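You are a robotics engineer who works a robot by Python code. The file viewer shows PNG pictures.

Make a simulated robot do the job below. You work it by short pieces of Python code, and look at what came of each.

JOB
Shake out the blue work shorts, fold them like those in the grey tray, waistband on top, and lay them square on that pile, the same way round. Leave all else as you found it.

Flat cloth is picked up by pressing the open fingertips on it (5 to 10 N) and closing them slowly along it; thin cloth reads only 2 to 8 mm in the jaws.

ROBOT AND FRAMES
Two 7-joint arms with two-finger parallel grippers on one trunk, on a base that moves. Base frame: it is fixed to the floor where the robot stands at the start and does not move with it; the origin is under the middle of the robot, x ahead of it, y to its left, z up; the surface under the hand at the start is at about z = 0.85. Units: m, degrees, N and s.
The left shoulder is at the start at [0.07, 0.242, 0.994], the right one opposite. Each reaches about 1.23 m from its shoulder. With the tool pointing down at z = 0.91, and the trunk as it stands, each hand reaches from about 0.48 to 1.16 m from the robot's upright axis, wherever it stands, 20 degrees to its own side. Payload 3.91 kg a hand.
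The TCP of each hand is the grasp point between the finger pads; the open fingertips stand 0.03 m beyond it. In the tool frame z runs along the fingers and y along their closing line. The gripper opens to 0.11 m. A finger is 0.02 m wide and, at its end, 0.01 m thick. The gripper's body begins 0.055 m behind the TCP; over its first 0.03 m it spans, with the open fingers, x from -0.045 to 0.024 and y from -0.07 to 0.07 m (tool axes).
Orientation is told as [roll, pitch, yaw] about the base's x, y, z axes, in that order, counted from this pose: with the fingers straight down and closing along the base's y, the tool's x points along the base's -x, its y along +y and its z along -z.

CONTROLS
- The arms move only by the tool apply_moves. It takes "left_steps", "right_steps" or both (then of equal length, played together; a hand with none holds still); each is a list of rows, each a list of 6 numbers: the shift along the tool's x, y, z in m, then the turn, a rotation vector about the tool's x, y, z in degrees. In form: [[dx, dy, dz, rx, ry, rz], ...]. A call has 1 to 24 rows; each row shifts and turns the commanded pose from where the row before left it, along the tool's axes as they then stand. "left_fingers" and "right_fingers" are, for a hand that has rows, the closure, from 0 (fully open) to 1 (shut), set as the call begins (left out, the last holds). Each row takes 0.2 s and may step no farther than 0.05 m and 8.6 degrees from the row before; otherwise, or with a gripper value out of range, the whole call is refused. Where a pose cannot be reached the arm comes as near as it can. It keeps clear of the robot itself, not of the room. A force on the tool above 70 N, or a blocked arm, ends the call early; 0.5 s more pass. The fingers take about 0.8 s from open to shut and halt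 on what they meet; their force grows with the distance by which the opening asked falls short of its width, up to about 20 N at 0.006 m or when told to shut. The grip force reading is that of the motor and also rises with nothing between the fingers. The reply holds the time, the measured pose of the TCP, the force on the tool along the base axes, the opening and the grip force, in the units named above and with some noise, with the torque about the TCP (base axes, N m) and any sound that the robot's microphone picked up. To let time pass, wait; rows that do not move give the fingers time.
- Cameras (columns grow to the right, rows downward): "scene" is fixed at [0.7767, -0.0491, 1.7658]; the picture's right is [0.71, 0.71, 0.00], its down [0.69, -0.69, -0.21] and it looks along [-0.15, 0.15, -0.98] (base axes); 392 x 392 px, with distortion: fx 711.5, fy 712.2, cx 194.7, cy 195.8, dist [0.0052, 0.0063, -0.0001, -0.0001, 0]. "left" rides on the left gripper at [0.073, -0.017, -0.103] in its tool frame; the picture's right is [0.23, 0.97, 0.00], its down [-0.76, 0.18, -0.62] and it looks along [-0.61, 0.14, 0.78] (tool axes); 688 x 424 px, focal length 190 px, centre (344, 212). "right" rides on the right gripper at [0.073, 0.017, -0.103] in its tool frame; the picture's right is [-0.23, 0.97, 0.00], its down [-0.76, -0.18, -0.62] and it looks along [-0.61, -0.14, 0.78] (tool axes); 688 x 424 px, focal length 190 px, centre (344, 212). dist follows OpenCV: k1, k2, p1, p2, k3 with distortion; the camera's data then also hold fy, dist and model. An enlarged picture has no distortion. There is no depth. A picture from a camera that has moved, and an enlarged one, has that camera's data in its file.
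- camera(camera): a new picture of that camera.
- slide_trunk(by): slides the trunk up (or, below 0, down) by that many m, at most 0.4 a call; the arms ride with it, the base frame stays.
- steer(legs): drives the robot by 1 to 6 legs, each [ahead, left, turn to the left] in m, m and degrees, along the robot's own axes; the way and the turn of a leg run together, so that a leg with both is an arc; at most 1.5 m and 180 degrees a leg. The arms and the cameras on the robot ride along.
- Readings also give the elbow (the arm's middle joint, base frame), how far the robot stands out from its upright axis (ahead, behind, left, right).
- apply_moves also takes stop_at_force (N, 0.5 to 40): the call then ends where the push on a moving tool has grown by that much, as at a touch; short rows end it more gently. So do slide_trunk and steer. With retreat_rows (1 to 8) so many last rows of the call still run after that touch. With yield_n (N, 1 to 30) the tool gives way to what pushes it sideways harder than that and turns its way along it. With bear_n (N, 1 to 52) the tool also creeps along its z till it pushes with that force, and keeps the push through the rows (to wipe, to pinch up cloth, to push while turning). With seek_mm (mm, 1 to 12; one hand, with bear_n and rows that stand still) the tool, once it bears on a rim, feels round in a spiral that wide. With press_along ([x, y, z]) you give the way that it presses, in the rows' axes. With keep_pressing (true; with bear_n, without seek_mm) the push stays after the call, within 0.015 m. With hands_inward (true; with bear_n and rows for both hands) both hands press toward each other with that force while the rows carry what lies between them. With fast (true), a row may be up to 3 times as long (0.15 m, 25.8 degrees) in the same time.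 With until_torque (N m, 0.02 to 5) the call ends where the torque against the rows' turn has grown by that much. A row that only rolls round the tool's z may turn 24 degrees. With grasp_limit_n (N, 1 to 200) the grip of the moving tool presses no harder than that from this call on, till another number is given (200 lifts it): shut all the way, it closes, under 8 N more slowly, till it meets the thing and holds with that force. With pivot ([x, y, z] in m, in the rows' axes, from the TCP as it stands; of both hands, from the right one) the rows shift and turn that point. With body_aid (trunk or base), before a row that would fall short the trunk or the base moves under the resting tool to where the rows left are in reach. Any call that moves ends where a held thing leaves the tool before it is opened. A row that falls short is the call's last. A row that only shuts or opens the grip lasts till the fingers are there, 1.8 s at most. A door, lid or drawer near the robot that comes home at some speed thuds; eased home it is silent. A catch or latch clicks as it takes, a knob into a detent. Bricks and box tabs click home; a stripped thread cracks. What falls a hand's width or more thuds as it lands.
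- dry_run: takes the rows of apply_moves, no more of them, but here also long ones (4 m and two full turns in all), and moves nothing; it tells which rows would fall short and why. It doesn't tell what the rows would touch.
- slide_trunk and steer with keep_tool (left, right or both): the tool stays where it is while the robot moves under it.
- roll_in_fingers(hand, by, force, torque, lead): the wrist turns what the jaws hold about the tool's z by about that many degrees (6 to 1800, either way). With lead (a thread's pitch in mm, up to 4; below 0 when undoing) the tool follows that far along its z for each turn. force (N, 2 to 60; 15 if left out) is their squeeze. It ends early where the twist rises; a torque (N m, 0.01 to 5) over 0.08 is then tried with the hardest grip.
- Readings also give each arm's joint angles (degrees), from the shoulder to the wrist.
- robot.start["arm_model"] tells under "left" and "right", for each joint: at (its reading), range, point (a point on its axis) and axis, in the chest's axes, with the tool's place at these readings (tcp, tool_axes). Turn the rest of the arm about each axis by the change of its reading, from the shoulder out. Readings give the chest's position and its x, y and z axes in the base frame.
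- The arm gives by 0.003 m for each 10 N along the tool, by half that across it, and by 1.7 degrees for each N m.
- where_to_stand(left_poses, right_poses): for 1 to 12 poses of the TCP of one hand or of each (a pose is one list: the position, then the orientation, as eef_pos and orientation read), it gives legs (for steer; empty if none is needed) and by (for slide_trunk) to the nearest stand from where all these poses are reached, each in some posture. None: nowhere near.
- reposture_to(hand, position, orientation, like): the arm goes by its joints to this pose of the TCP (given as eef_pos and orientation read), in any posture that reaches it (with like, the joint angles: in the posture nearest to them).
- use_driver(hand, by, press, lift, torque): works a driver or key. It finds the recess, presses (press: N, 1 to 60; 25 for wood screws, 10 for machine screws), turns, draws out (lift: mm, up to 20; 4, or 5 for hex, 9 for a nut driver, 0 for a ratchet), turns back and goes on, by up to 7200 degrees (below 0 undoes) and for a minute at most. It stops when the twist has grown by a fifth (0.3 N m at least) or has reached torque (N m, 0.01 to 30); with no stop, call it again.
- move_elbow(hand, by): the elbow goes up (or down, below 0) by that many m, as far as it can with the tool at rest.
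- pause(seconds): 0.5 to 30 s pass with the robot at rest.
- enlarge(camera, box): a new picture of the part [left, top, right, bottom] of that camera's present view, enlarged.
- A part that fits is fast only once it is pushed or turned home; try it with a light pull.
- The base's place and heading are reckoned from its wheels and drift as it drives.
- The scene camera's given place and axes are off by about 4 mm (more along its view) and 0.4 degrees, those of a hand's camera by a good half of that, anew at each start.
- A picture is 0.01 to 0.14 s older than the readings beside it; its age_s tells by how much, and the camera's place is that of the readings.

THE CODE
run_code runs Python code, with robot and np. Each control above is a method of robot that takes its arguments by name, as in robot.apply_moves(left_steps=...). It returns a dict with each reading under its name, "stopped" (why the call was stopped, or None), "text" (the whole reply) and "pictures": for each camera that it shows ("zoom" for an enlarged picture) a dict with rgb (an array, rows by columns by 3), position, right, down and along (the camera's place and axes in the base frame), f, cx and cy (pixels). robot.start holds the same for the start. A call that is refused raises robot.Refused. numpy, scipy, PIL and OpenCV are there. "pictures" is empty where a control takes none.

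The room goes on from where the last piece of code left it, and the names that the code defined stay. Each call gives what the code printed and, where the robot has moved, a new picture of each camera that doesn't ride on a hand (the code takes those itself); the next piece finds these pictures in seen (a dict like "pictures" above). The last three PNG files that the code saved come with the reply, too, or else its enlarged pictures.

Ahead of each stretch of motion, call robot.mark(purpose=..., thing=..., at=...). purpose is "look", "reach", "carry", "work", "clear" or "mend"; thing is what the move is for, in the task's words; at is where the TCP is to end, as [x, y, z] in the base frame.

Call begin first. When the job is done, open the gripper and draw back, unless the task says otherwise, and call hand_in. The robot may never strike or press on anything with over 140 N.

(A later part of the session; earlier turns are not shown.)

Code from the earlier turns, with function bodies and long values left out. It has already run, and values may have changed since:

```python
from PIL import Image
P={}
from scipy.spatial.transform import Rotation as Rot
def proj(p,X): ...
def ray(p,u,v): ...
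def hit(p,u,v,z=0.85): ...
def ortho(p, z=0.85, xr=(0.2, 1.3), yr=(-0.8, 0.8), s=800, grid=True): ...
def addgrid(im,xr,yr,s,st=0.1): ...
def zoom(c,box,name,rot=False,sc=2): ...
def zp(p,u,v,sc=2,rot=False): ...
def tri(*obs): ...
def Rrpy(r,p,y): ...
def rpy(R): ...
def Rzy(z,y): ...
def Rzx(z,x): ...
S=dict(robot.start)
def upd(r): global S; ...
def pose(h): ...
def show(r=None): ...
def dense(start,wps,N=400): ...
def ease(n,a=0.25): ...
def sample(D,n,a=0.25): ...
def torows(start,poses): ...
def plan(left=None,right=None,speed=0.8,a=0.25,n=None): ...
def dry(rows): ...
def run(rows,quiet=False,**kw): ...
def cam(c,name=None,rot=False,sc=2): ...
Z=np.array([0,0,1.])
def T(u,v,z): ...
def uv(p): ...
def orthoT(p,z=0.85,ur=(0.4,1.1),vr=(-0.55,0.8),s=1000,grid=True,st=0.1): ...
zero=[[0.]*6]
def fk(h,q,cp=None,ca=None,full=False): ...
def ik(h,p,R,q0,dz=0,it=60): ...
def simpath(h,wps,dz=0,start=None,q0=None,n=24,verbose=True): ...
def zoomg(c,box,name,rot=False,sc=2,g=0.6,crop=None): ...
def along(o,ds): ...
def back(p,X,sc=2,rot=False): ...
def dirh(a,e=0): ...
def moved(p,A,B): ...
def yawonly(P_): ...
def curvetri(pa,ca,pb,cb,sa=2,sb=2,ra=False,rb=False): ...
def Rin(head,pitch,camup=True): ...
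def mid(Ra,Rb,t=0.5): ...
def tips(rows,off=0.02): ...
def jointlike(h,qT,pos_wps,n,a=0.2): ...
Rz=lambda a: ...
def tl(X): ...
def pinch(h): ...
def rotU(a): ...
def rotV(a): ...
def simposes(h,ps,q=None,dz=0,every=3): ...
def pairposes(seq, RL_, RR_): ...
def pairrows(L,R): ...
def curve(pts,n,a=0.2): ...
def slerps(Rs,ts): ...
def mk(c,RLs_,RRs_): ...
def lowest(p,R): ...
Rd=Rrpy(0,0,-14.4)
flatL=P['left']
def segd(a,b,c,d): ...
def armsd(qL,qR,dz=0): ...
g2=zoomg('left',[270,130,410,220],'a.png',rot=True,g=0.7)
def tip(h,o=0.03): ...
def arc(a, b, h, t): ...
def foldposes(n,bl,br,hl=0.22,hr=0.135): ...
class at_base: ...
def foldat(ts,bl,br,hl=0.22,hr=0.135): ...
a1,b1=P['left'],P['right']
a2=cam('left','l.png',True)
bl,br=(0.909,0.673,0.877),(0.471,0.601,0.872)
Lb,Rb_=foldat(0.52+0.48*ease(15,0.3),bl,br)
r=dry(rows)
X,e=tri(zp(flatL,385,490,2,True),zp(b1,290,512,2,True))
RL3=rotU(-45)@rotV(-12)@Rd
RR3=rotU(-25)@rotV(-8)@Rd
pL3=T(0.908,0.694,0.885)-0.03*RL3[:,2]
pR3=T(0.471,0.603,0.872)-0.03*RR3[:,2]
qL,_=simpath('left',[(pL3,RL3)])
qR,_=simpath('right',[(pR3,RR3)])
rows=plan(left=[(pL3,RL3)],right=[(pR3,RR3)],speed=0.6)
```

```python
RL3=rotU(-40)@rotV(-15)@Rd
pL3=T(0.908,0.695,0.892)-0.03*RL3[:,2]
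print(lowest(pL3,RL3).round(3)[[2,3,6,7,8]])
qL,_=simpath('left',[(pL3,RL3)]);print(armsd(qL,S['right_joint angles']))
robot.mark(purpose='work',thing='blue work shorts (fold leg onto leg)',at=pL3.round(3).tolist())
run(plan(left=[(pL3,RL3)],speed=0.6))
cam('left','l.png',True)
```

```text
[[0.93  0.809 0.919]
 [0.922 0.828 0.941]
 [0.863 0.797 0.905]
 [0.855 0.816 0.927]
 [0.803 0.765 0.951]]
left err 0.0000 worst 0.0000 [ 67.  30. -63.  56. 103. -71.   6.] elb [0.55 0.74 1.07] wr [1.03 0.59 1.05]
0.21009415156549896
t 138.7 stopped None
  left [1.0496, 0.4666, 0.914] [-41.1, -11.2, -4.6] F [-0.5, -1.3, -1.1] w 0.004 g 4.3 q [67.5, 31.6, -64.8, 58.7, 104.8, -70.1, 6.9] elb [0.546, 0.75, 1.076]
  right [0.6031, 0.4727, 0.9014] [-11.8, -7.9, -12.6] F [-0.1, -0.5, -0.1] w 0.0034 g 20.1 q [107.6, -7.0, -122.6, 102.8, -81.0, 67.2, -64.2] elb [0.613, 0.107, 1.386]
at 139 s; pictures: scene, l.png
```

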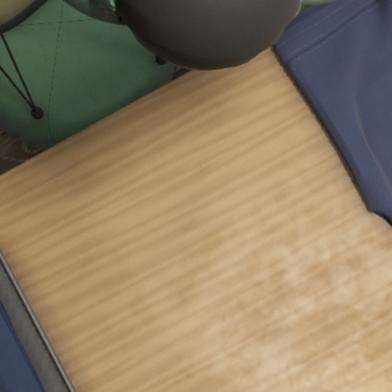

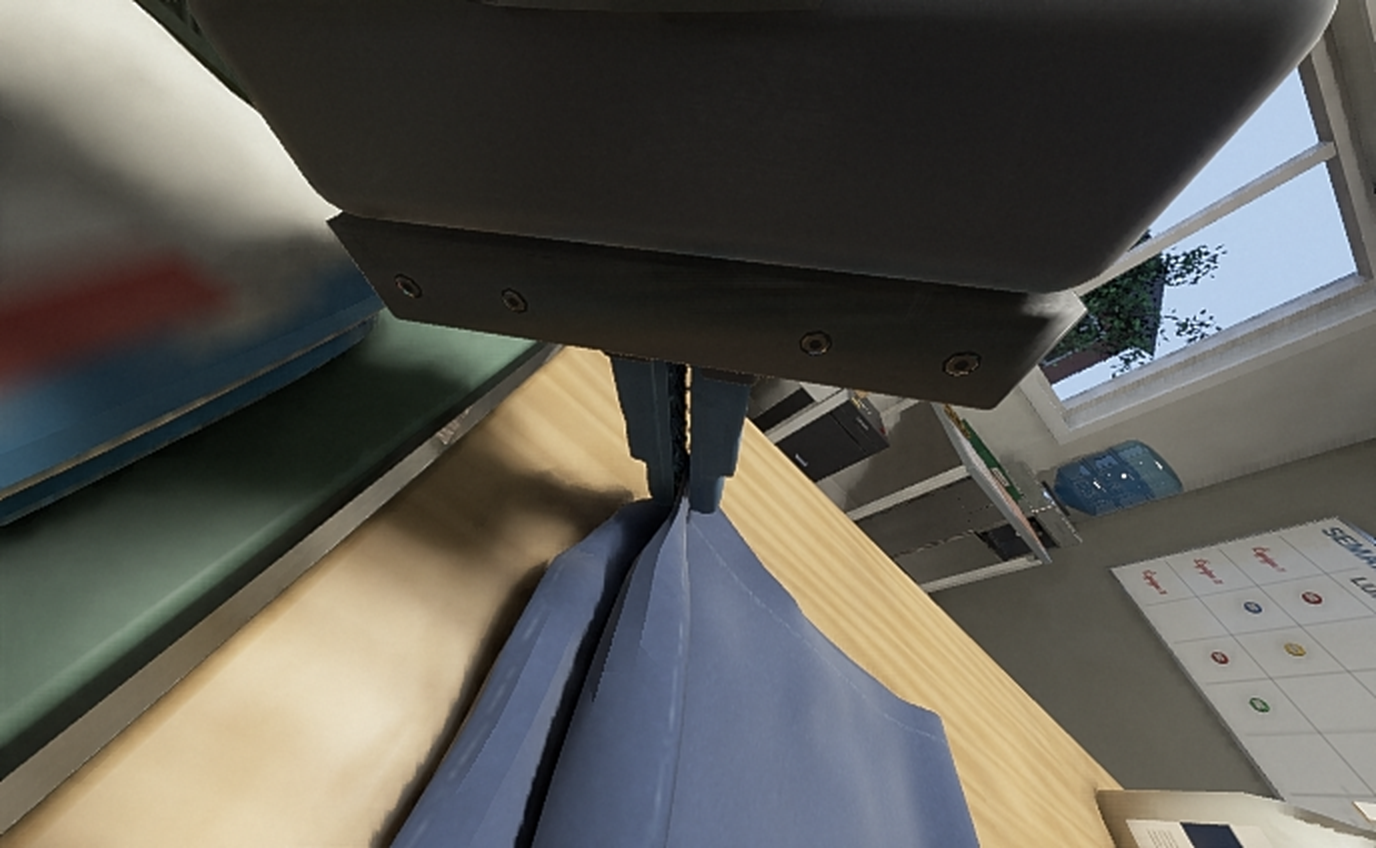

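```python
pl,Rl=pose('left');pr,Rr=pose('right')
Lw=[(pl-0.045*Rl[:,2]+0.005*Z,Rl),(T(0.78,0.72,1.06),mid(Rl,Rd,0.6)),(T(0.66,0.68,1.12),Rd)]
Rw=[(pr-0.045*Rr[:,2],Rr),(T(0.50,0.52,1.02),mid(Rr,Rd,0.6)),(T(0.56,0.38,1.10),Rd)]
rows=plan(left=Lw,right=Rw,speed=0.75,a=0.25)
for k in rows: rows[k]=zero*2+rows[k]
def simrows(rows,every=3):
    qs={h:S[h+'_joint angles'] for h in('left','right')};ps={h:pose(h) for h in qs}
    n=len(next(iter(rows.values())));dm=9
    for i in range(n):
        out=[]
        for h in qs:
            if h+'_steps' in rows:
                r=rows[h+'_steps'][i];p,R=ps[h];ps[h]=(p+R@np.array(r[:3]),R@Rot.from_rotvec(r[3:],degrees=True).as_matrix())
                qs[h],e,A=ik(h,*ps[h],qs[h]);out+=['%.3f'%e,qs[h].round(0),uv(A[3]).round(2)]
        d=armsd(qs['left'],qs['right']);dm=min(dm,d)
        if i%every==0 or i==n-1: print(i,'d %.3f'%d,*out)
    print('min d',dm)
simrows(rows,4);r=dry(rows)
if 'every row' in r['text']:
    robot.mark(purpose='clear',thing='blue work shorts',at=T(0.66,0.68,1.12).round(3).tolist())
    run(rows,left_fingers=0.75,right_fingers=0.75)
    cam('left','l.png',True);cam('right','r.png',True);cam('scene')
    orthoT(P['left'],0.862,(0.4,1.0),(0.3,0.8),1800,st=0.05).save('o.png')
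```

```text
0 d 0.208 0.000 [ 67.  30. -65.  56. 105. -71.   6.] [0.35 0.86 1.07] 0.000 [ 105.   -6. -121.  102.  -83.   70.  -65.] [0.58 0.25 1.36]
4 d 0.225 0.000 [ 69.  33. -64.  58. 105. -73.   7.] [0.34 0.88 1.09] 0.000 [ 104.   -4. -115.  102.  -83.   76.  -65.] [0.59 0.23 1.36]
8 d 0.334 0.000 [ 80.  42. -75.  81.  95. -83.  25.] [0.3  0.94 1.17] 0.000 [ 108.   14. -111.  114.  -81.   73.  -70.] [0.62 0.07 1.4 ]
12 d 0.316 0.000 [ 93.  48. -88. 100.  94. -92.  38.] [0.26 0.97 1.26] 0.000 [ 111.   30. -108.  121.  -78.   76.  -80.] [ 0.6  -0.08  1.4 ]
14 d 0.316 0.000 [ 97.  48. -92. 103.  95. -92.  40.] [0.25 0.97 1.29] 0.000 [ 111.   33. -107.  121.  -78.   76.  -81.] [ 0.6  -0.11  1.4 ]
min d 0.20765658325852066
n 15 every row is in reach
t 142.7 stopped None
  left [0.8078, 0.4951, 1.1192] [0.1, 0.0, -14.3] F [0.2, -0.3, -0.1] w 0.0279 g 0.1 q [87.3, 48.4, -78.4, 103.9, 89.9, -99.5, 40.7] elb [0.483, 0.875, 1.233]
  right [0.6363, 0.2297, 1.1009] [-0.5, 0.0, -14.4] F [-0.4, 0.0, 0.3] w 0.0273 g 0.1 q [120.1, 29.8, -116.9, 121.9, -72.9, 68.4, -82.8] elb [0.529, -0.23, 1.473]
at 143 s; pictures: scene, l.png, r.png, o.png
```

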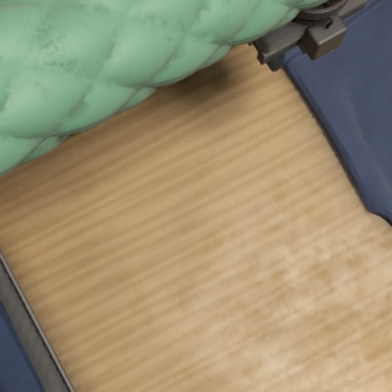

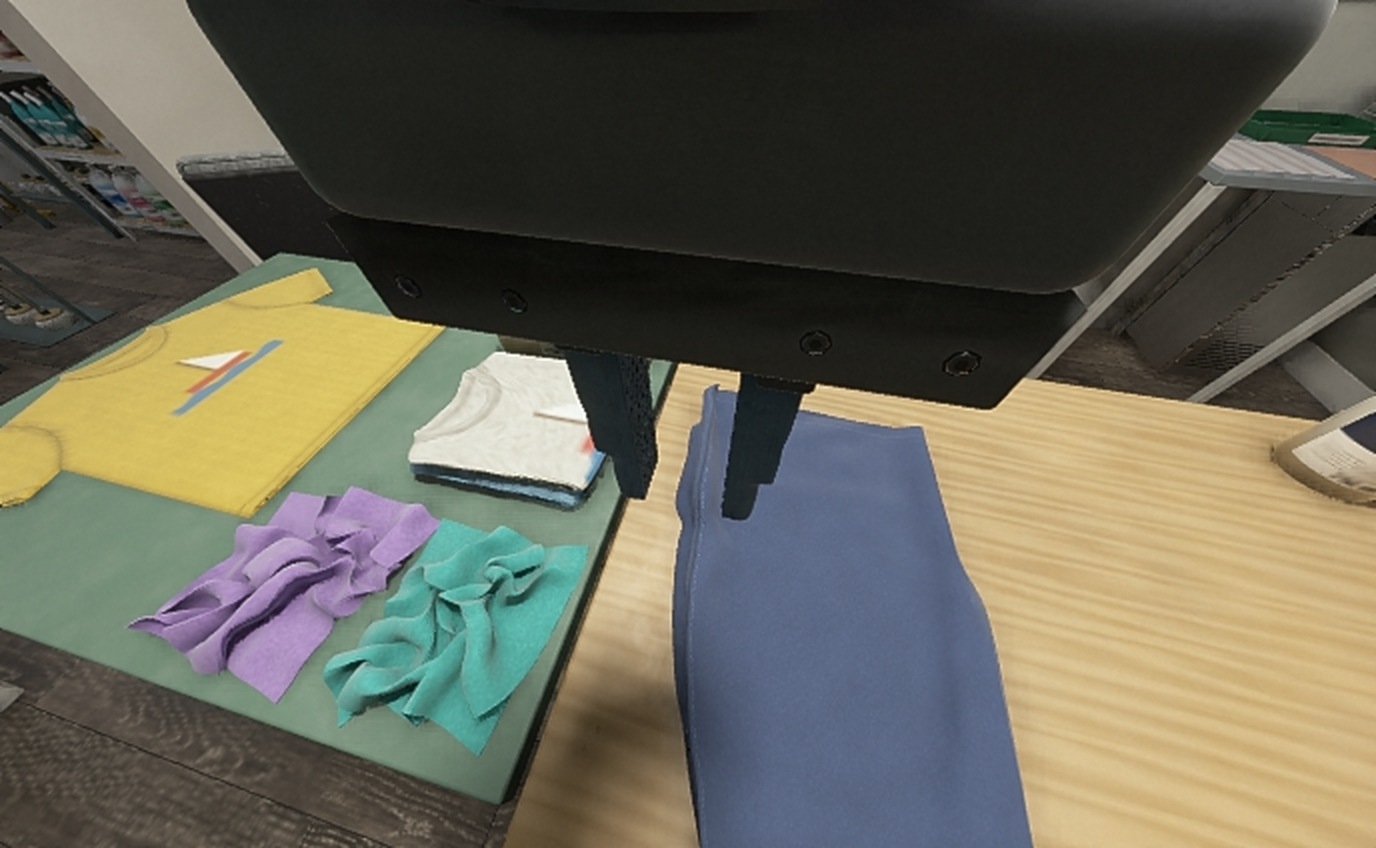

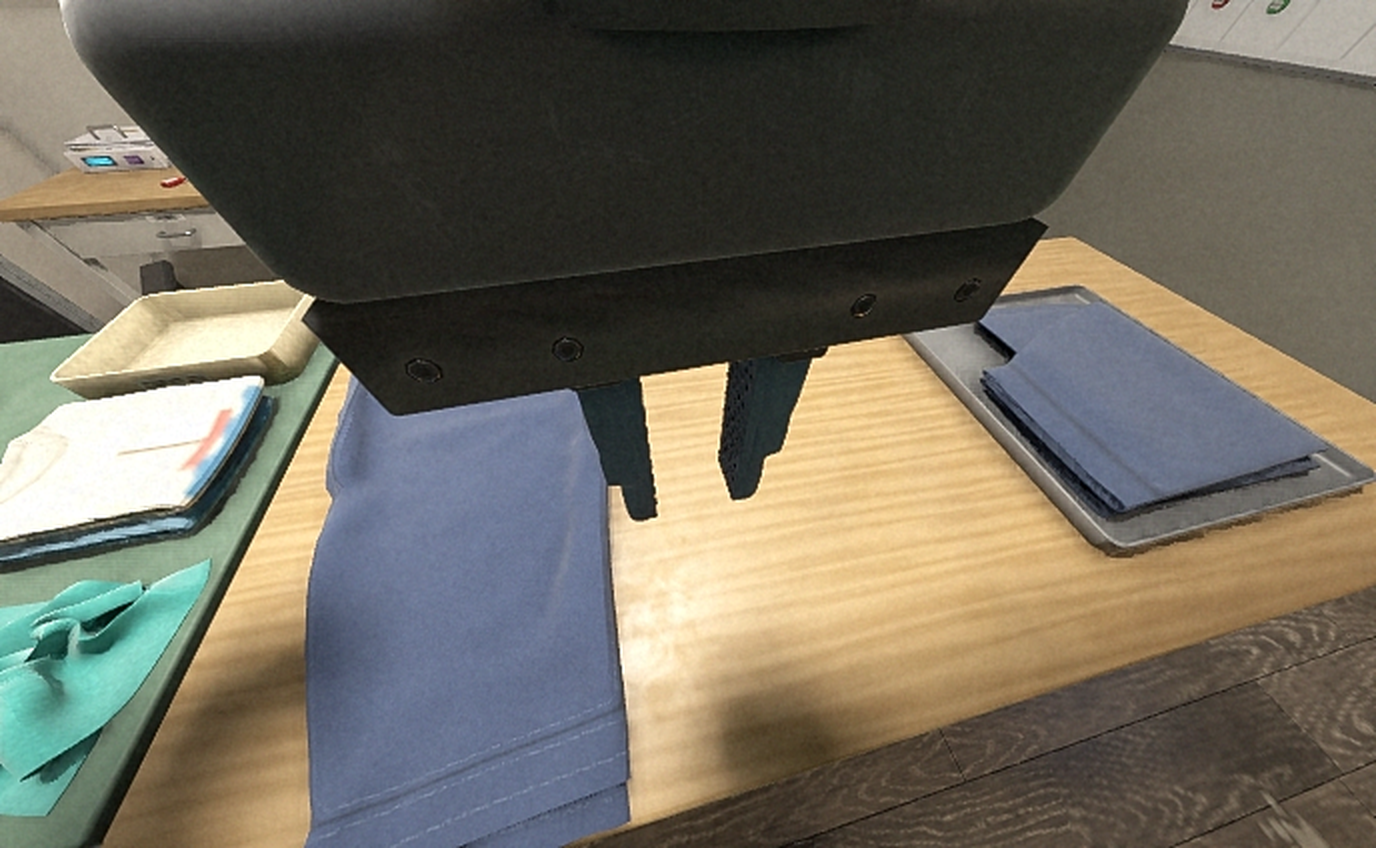

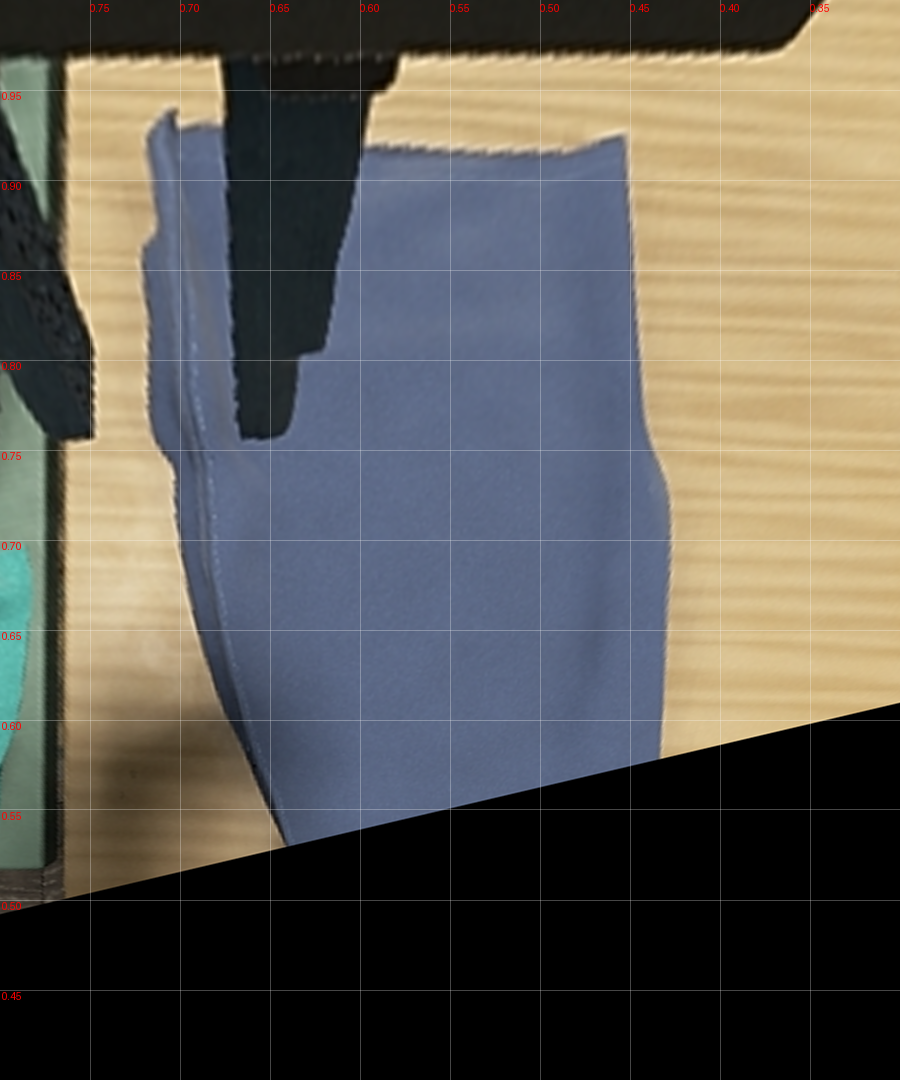

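```python
s1=zoomg('left',[300,110,380,240],'a.png',rot=True,g=0.7)
s2=zoomg('right',[20,130,220,290],'b.png',rot=True,g=0.7)
orthoT(P['right'],0.862,(0.4,1.0),(0.3,0.8),1800,st=0.05).save('o.png')
half_L,half_R=P['left'],P['right']
```

```text
at 143 s; pictures: a.png, b.png, o.png
```

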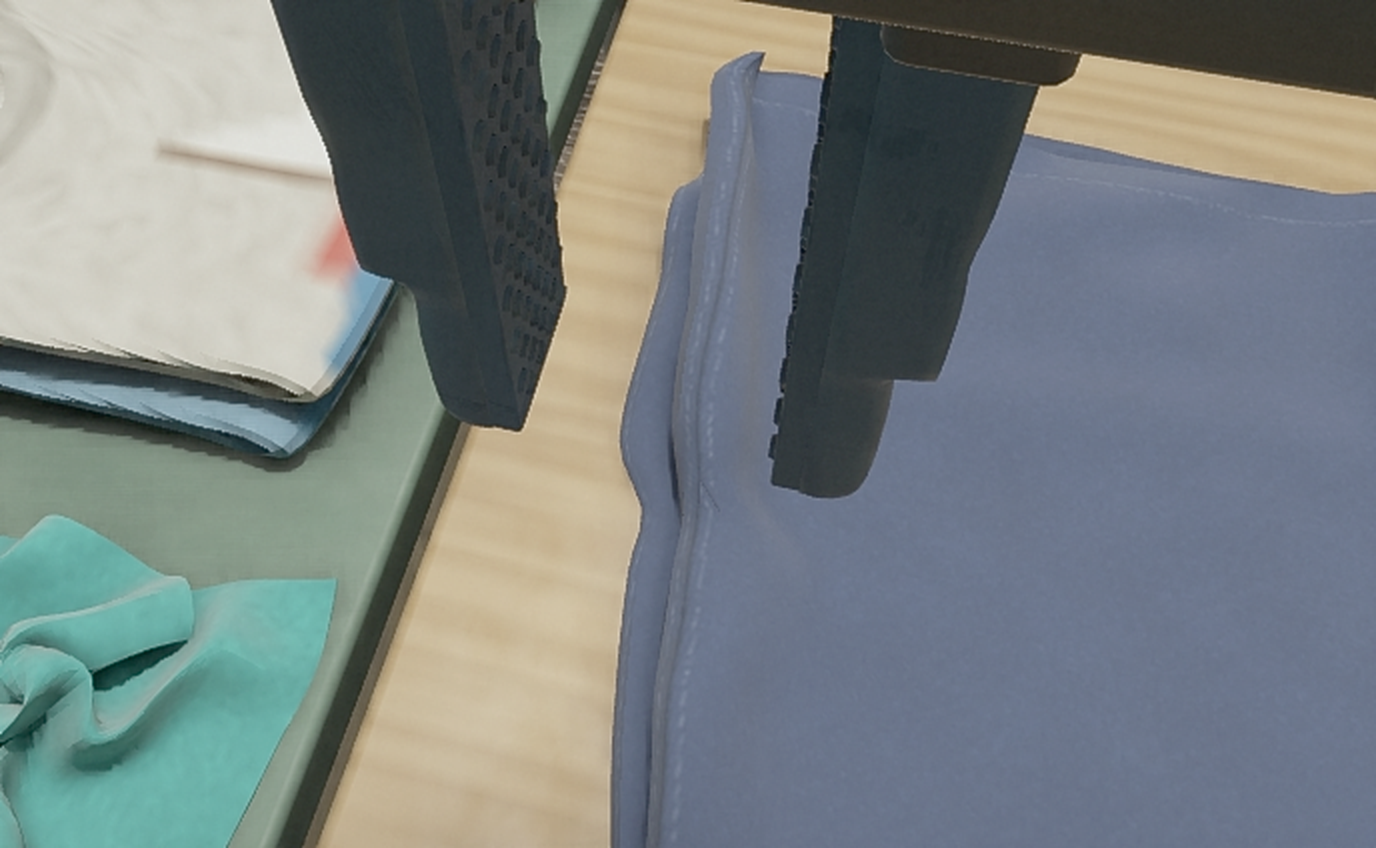

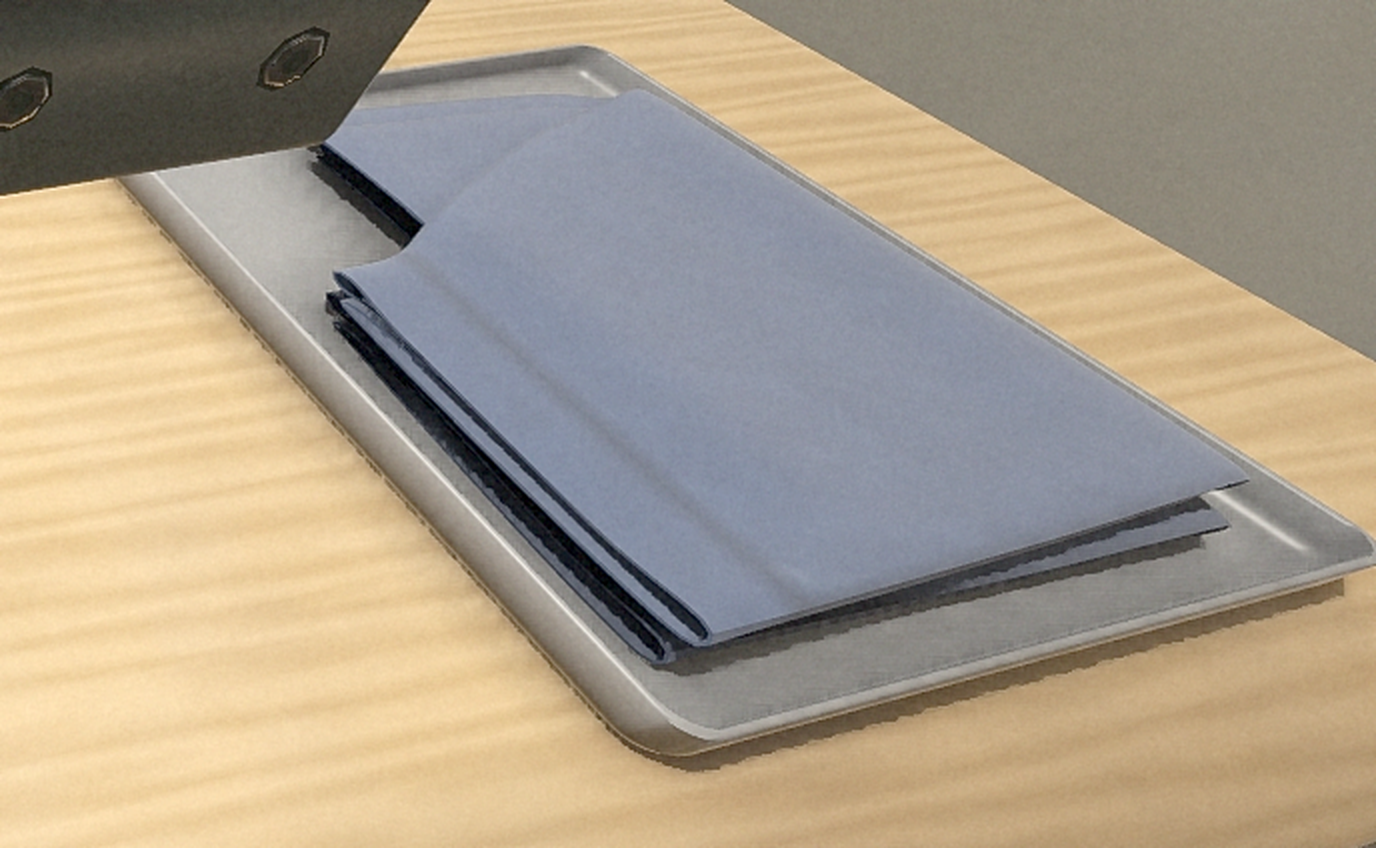

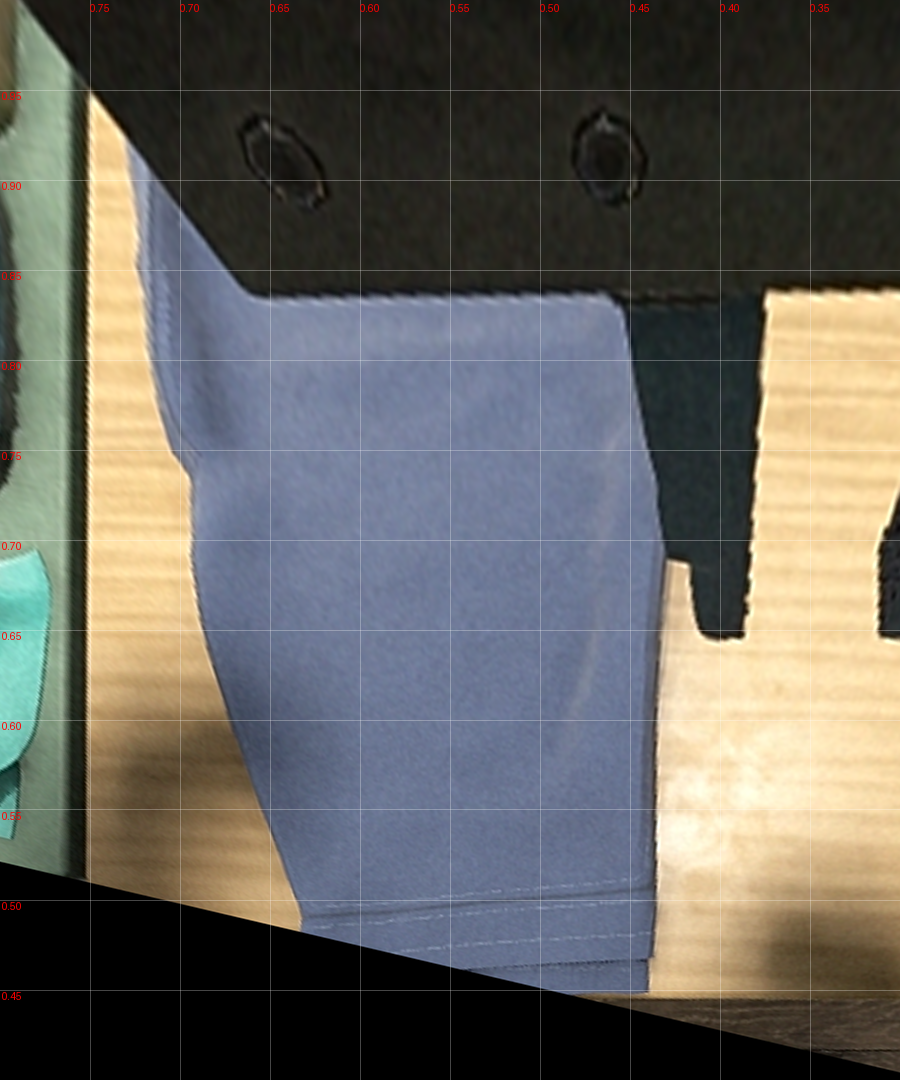

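```python
a=g2['rgb'].astype(float)/255
a=np.clip(a*3.0,0,1)**0.8
im=Image.fromarray((a*255).astype('u1')).rotate(180).crop((150,0,500,424));im.resize((875,1060),Image.LANCZOS).save('a.png')
for nm,p,qs in[('L',half_L,[(683,520),(677,560),(692,560),(975,585),(990,630),(922,427),(715,387)]),('R',half_R,[(630,820),(630,778),(470,845),(610,560),(332,498),(315,545)])]:
    print(nm,[uv(hit(*zp(p,*q,2,True),z=0.858)).round(3).tolist() for q in qs])
print(tri(zp(half_L,690,535,2,True),zp(half_R,332,498,2,True)))
```

```text
L [[0.745, 0.704, 0.858], [0.705, 0.7, 0.858], [0.708, 0.686, 0.858], [0.745, 0.43, 0.858], [0.708, 0.426, 0.858], [0.927, 0.45, 0.858], [0.936, 0.706, 0.858]]
R [[0.448, 0.44, 0.858], [0.468, 0.438, 0.858], [0.46, 0.537, 0.858], [0.615, 0.435, 0.858], [0.738, 0.698, 0.858], [0.689, 0.697, 0.858]]
(array([0.8796, 0.4884, 0.8655]), array([0.0021, 0.0021]))
at 143 s; pictures: a.png
```

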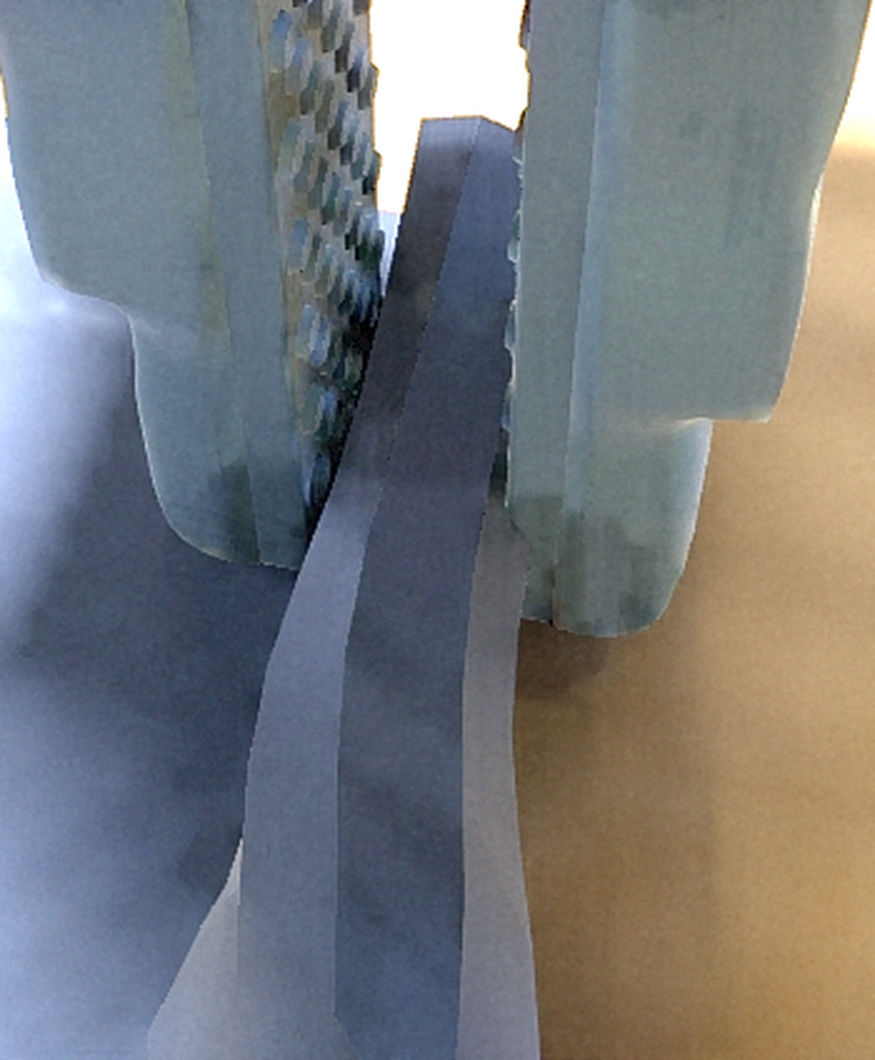

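```python
Rq=Rrpy(0,0,-104.4+(-2))
gL=T(0.727,0.671,0.897);gR=T(0.719,0.451,0.897)
Lw=[(T(0.72,0.672,0.97),Rq),(gL,Rq)];Rw=[(T(0.70,0.443,0.97),Rq),(gR,Rq)]
rows=plan(left=Lw,right=Rw,speed=0.9,a=0.2);simrows(rows,4);r=dry(rows)
if 'every row' in r['text']:
    robot.mark(purpose='reach',thing='blue work shorts at the line of the second fold',at=gL.round(3).tolist())
    run(rows,left_fingers=0.36,right_fingers=0.36)
    cam('left','l.png',True);cam('right','r.png',True)
```

```text
0 d 0.313 0.000 [ 89.  48. -82. 102.  91. -98.  39.] [0.26 0.97 1.24] 0.000 [ 118.   30. -116.  120.  -73.   69.  -82.] [ 0.58 -0.09  1.46]
4 d 0.288 0.000 [ 94.  47. -90. 100.  93. -93.  13.] [0.27 0.96 1.27] 0.000 [ 114.   29. -114.  115.  -75.   72.  -61.] [ 0.59 -0.08  1.43]
8 d 0.260 0.000 [ 93.  45. -93.  97.  92. -89. -18.] [0.28 0.95 1.26] 0.000 [ 108.   27. -112.  108.  -78.   72.  -33.] [ 0.61 -0.06  1.38]
12 d 0.234 0.000 [ 88.  43. -95.  94.  88. -84. -50.] [0.3  0.94 1.23] 0.000 [ 101.   25. -112.  100.  -83.   72.   -6.] [ 0.63 -0.03  1.32]
16 d 0.220 0.000 [ 83.  41. -96.  90.  84. -79. -56.] [0.31 0.93 1.18] 0.000 [  92.   23. -110.   94.  -89.   71.   -3.] [ 0.64 -0.01  1.25]
min d 0.2201483746183257
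n 17 every row is in reach
t 146.7 stopped None
  left [0.8716, 0.4684, 0.8974] [-0.2, 0.0, -106.4] F [0.2, -0.4, -0.2] w 0.0708 g 0.1 q [76.2, 41.6, -85.8, 92.1, 79.1, -85.2, -56.0] elb [0.515, 0.826, 1.145]
  right [0.8087, 0.2578, 0.897] [-0.1, 0.0, -106.5] F [-0.2, -0.3, 0.3] w 0.0699 g 0.1 q [104.3, 18.5, -125.9, 95.6, -78.0, 57.9, -3.9] elb [0.612, -0.133, 1.352]
at 147 s; pictures: scene, l.png, r.png
```

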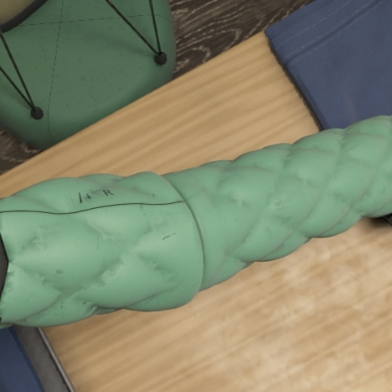

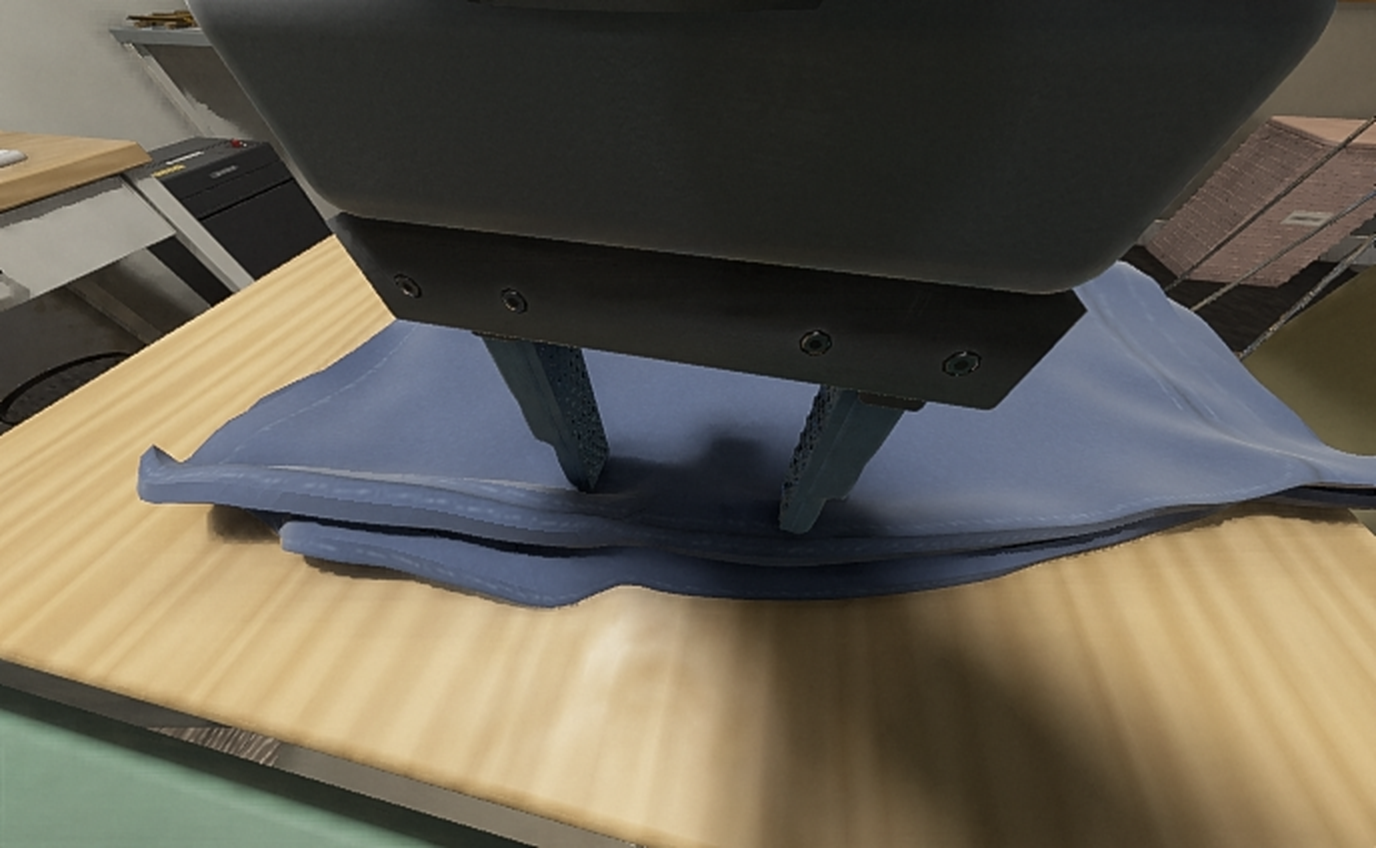

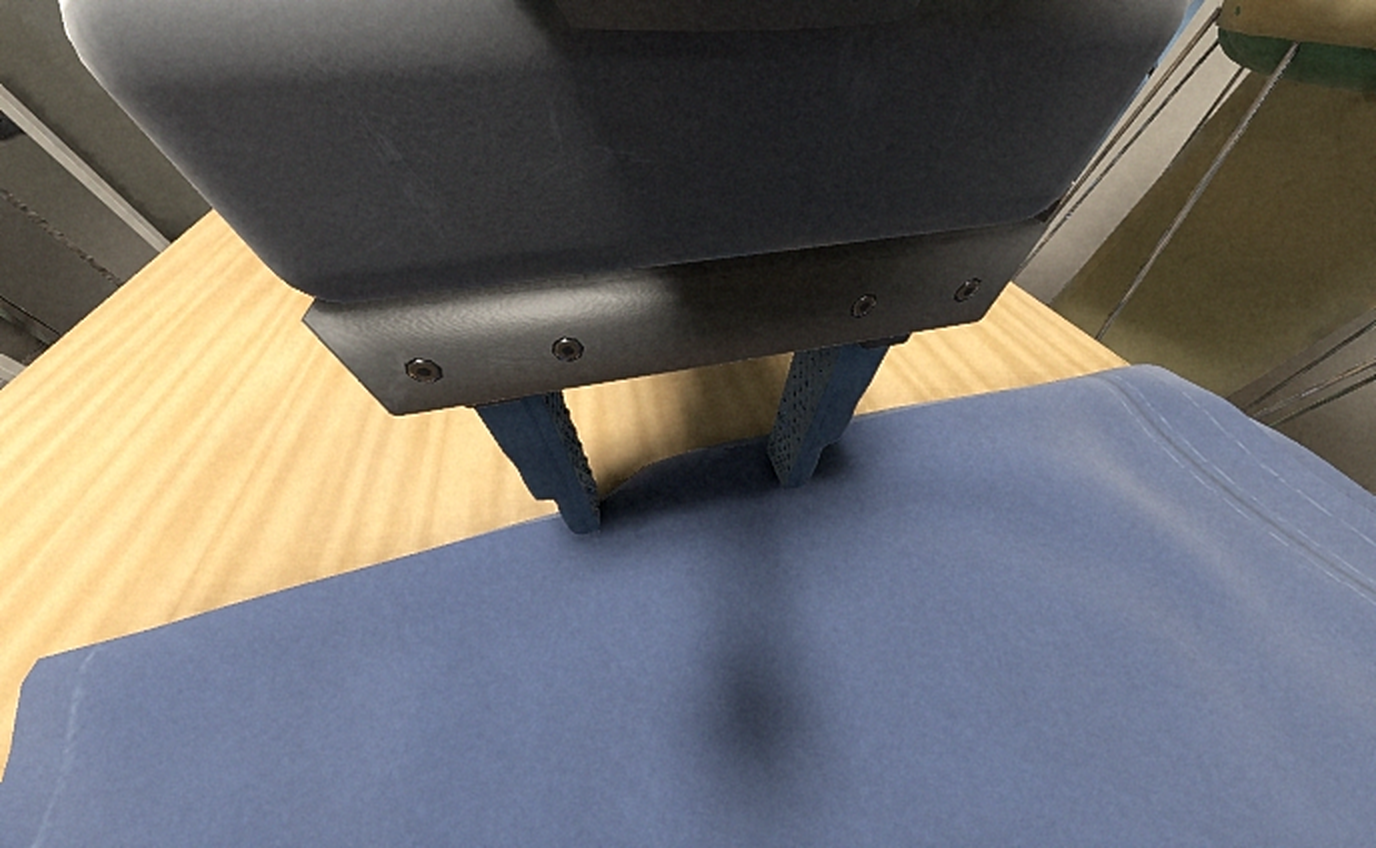

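```python
rr=[[0.002,0,0.003,0,0,0],[0.002,0,0.003,0,0,0]]+zero*5
ll=[[0.0,0,0.003,0,0,0],[0.0,0,0.003,0,0,0]]+zero*5
r=upd(robot.apply_moves(left_steps=ll,right_steps=rr,bear_n=8));show(r)
w1=zoomg('left',[230,100,450,220],'a.png',rot=True,g=0.6);w2=zoomg('right',[230,120,450,240],'b.png',rot=True,g=0.6)
```

```text
t 148.3 stopped None
  left [0.8718, 0.4678, 0.885] [0.0, 0.0, -106.3] F [0.3, -1.1, 8.3] w 0.0706 g 0.0 q [75.3, 41.3, -85.9, 91.4, 78.4, -84.4, -56.2] elb [0.515, 0.824, 1.138]
  right [0.8104, 0.2617, 0.8845] [-0.4, 0.0, -106.3] F [-1.6, -1.6, 8.6] w 0.0699 g 0.1 q [103.0, 17.8, -125.9, 94.3, -78.2, 57.7, -4.4] elb [0.615, -0.127, 1.341]
at 148 s; pictures: scene, a.png, b.png
```

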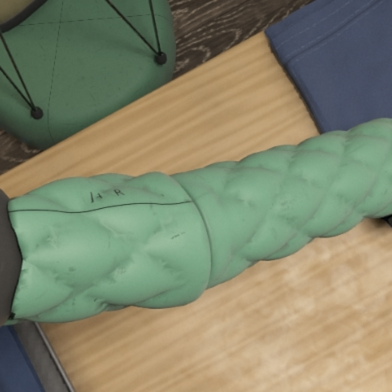

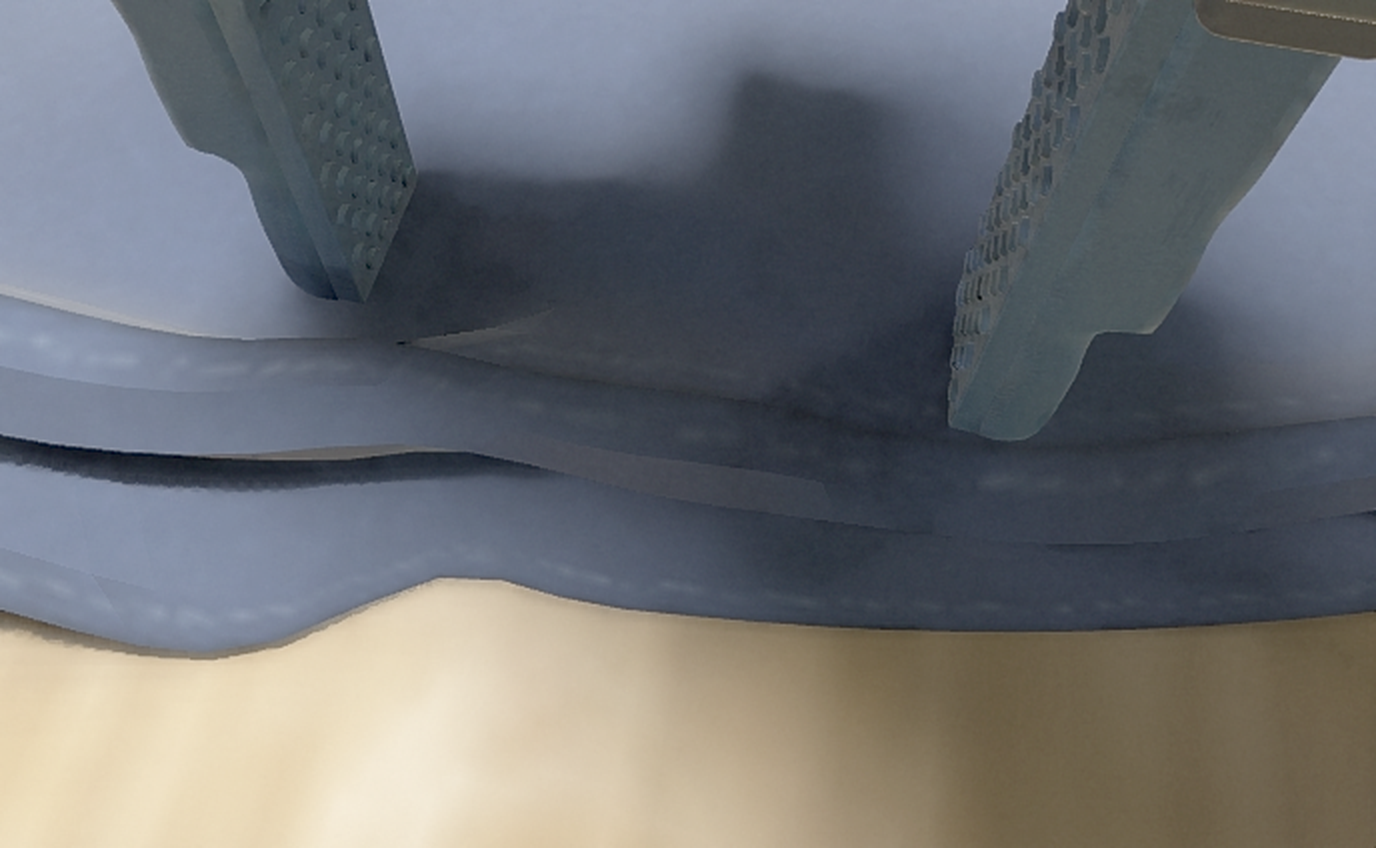

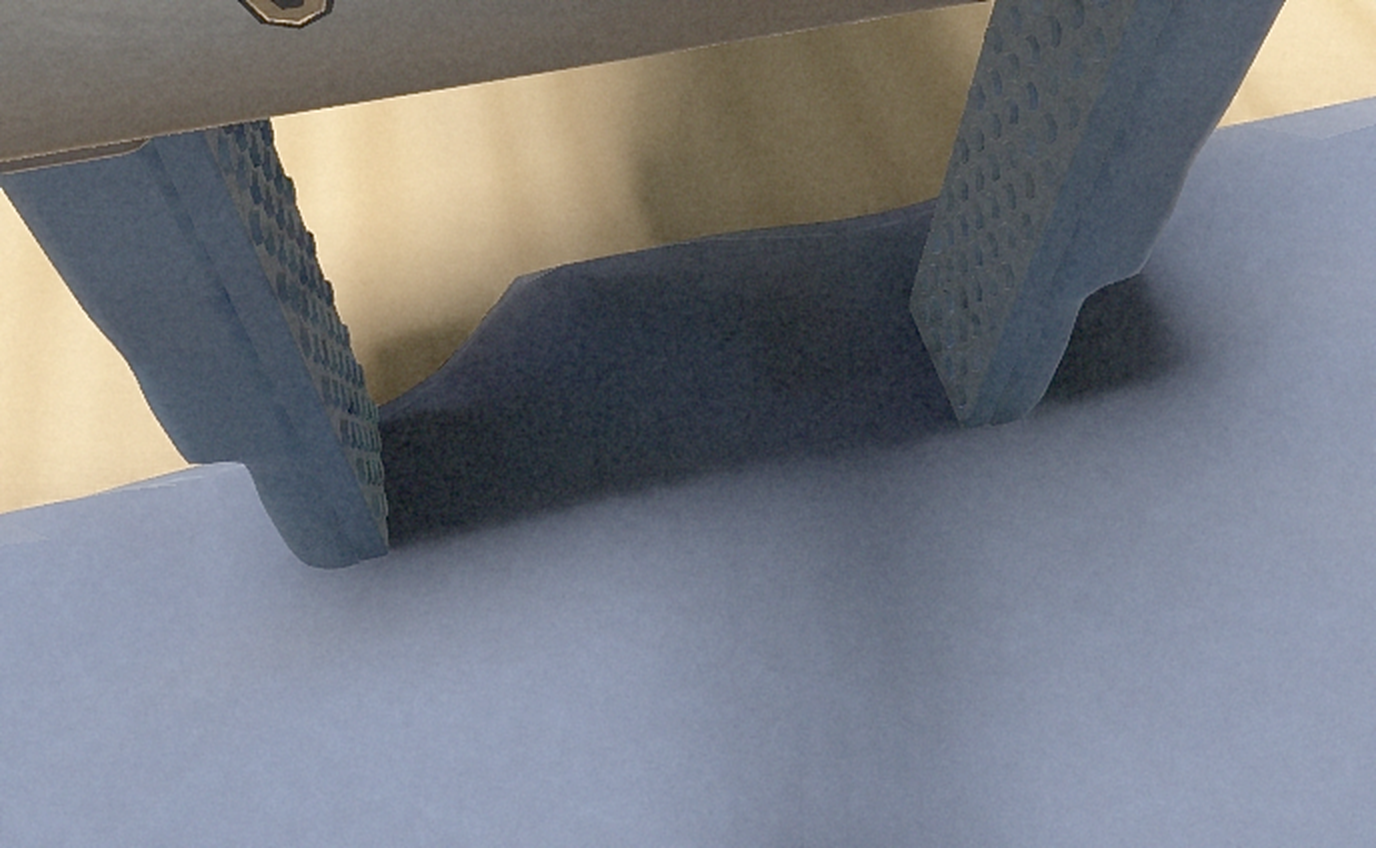

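```python
robot.mark(purpose='work',thing='blue work shorts (pinch up the second fold)',at=pose('left')[0].round(3).tolist())
r=upd(robot.apply_moves(left_steps=zero*3,right_steps=zero*3,bear_n=8,left_fingers=0.55,right_fingers=0.55,grasp_limit_n=20));show(r)
w3=zoomg('left',[230,100,450,220],'a.png',rot=True,g=0.6);w4=zoomg('right',[230,120,450,240],'b.png',rot=True,g=0.6)
```

```text
t 150.4 stopped None
  left [0.8718, 0.4678, 0.885] [0.3, -0.1, -106.3] F [-0.3, -0.6, 8.3] w 0.0498 g 0.0 q [75.2, 41.3, -85.8, 91.5, 78.2, -84.2, -56.1] elb [0.514, 0.824, 1.137]
  right [0.8096, 0.2623, 0.8848] [-0.2, 0.4, -106.5] F [-0.6, 0.4, 7.6] w 0.0496 g 1.1 q [103.1, 18.0, -125.9, 94.6, -78.5, 57.3, -4.0] elb [0.615, -0.128, 1.341]
at 150 s; pictures: scene, a.png, b.png
```

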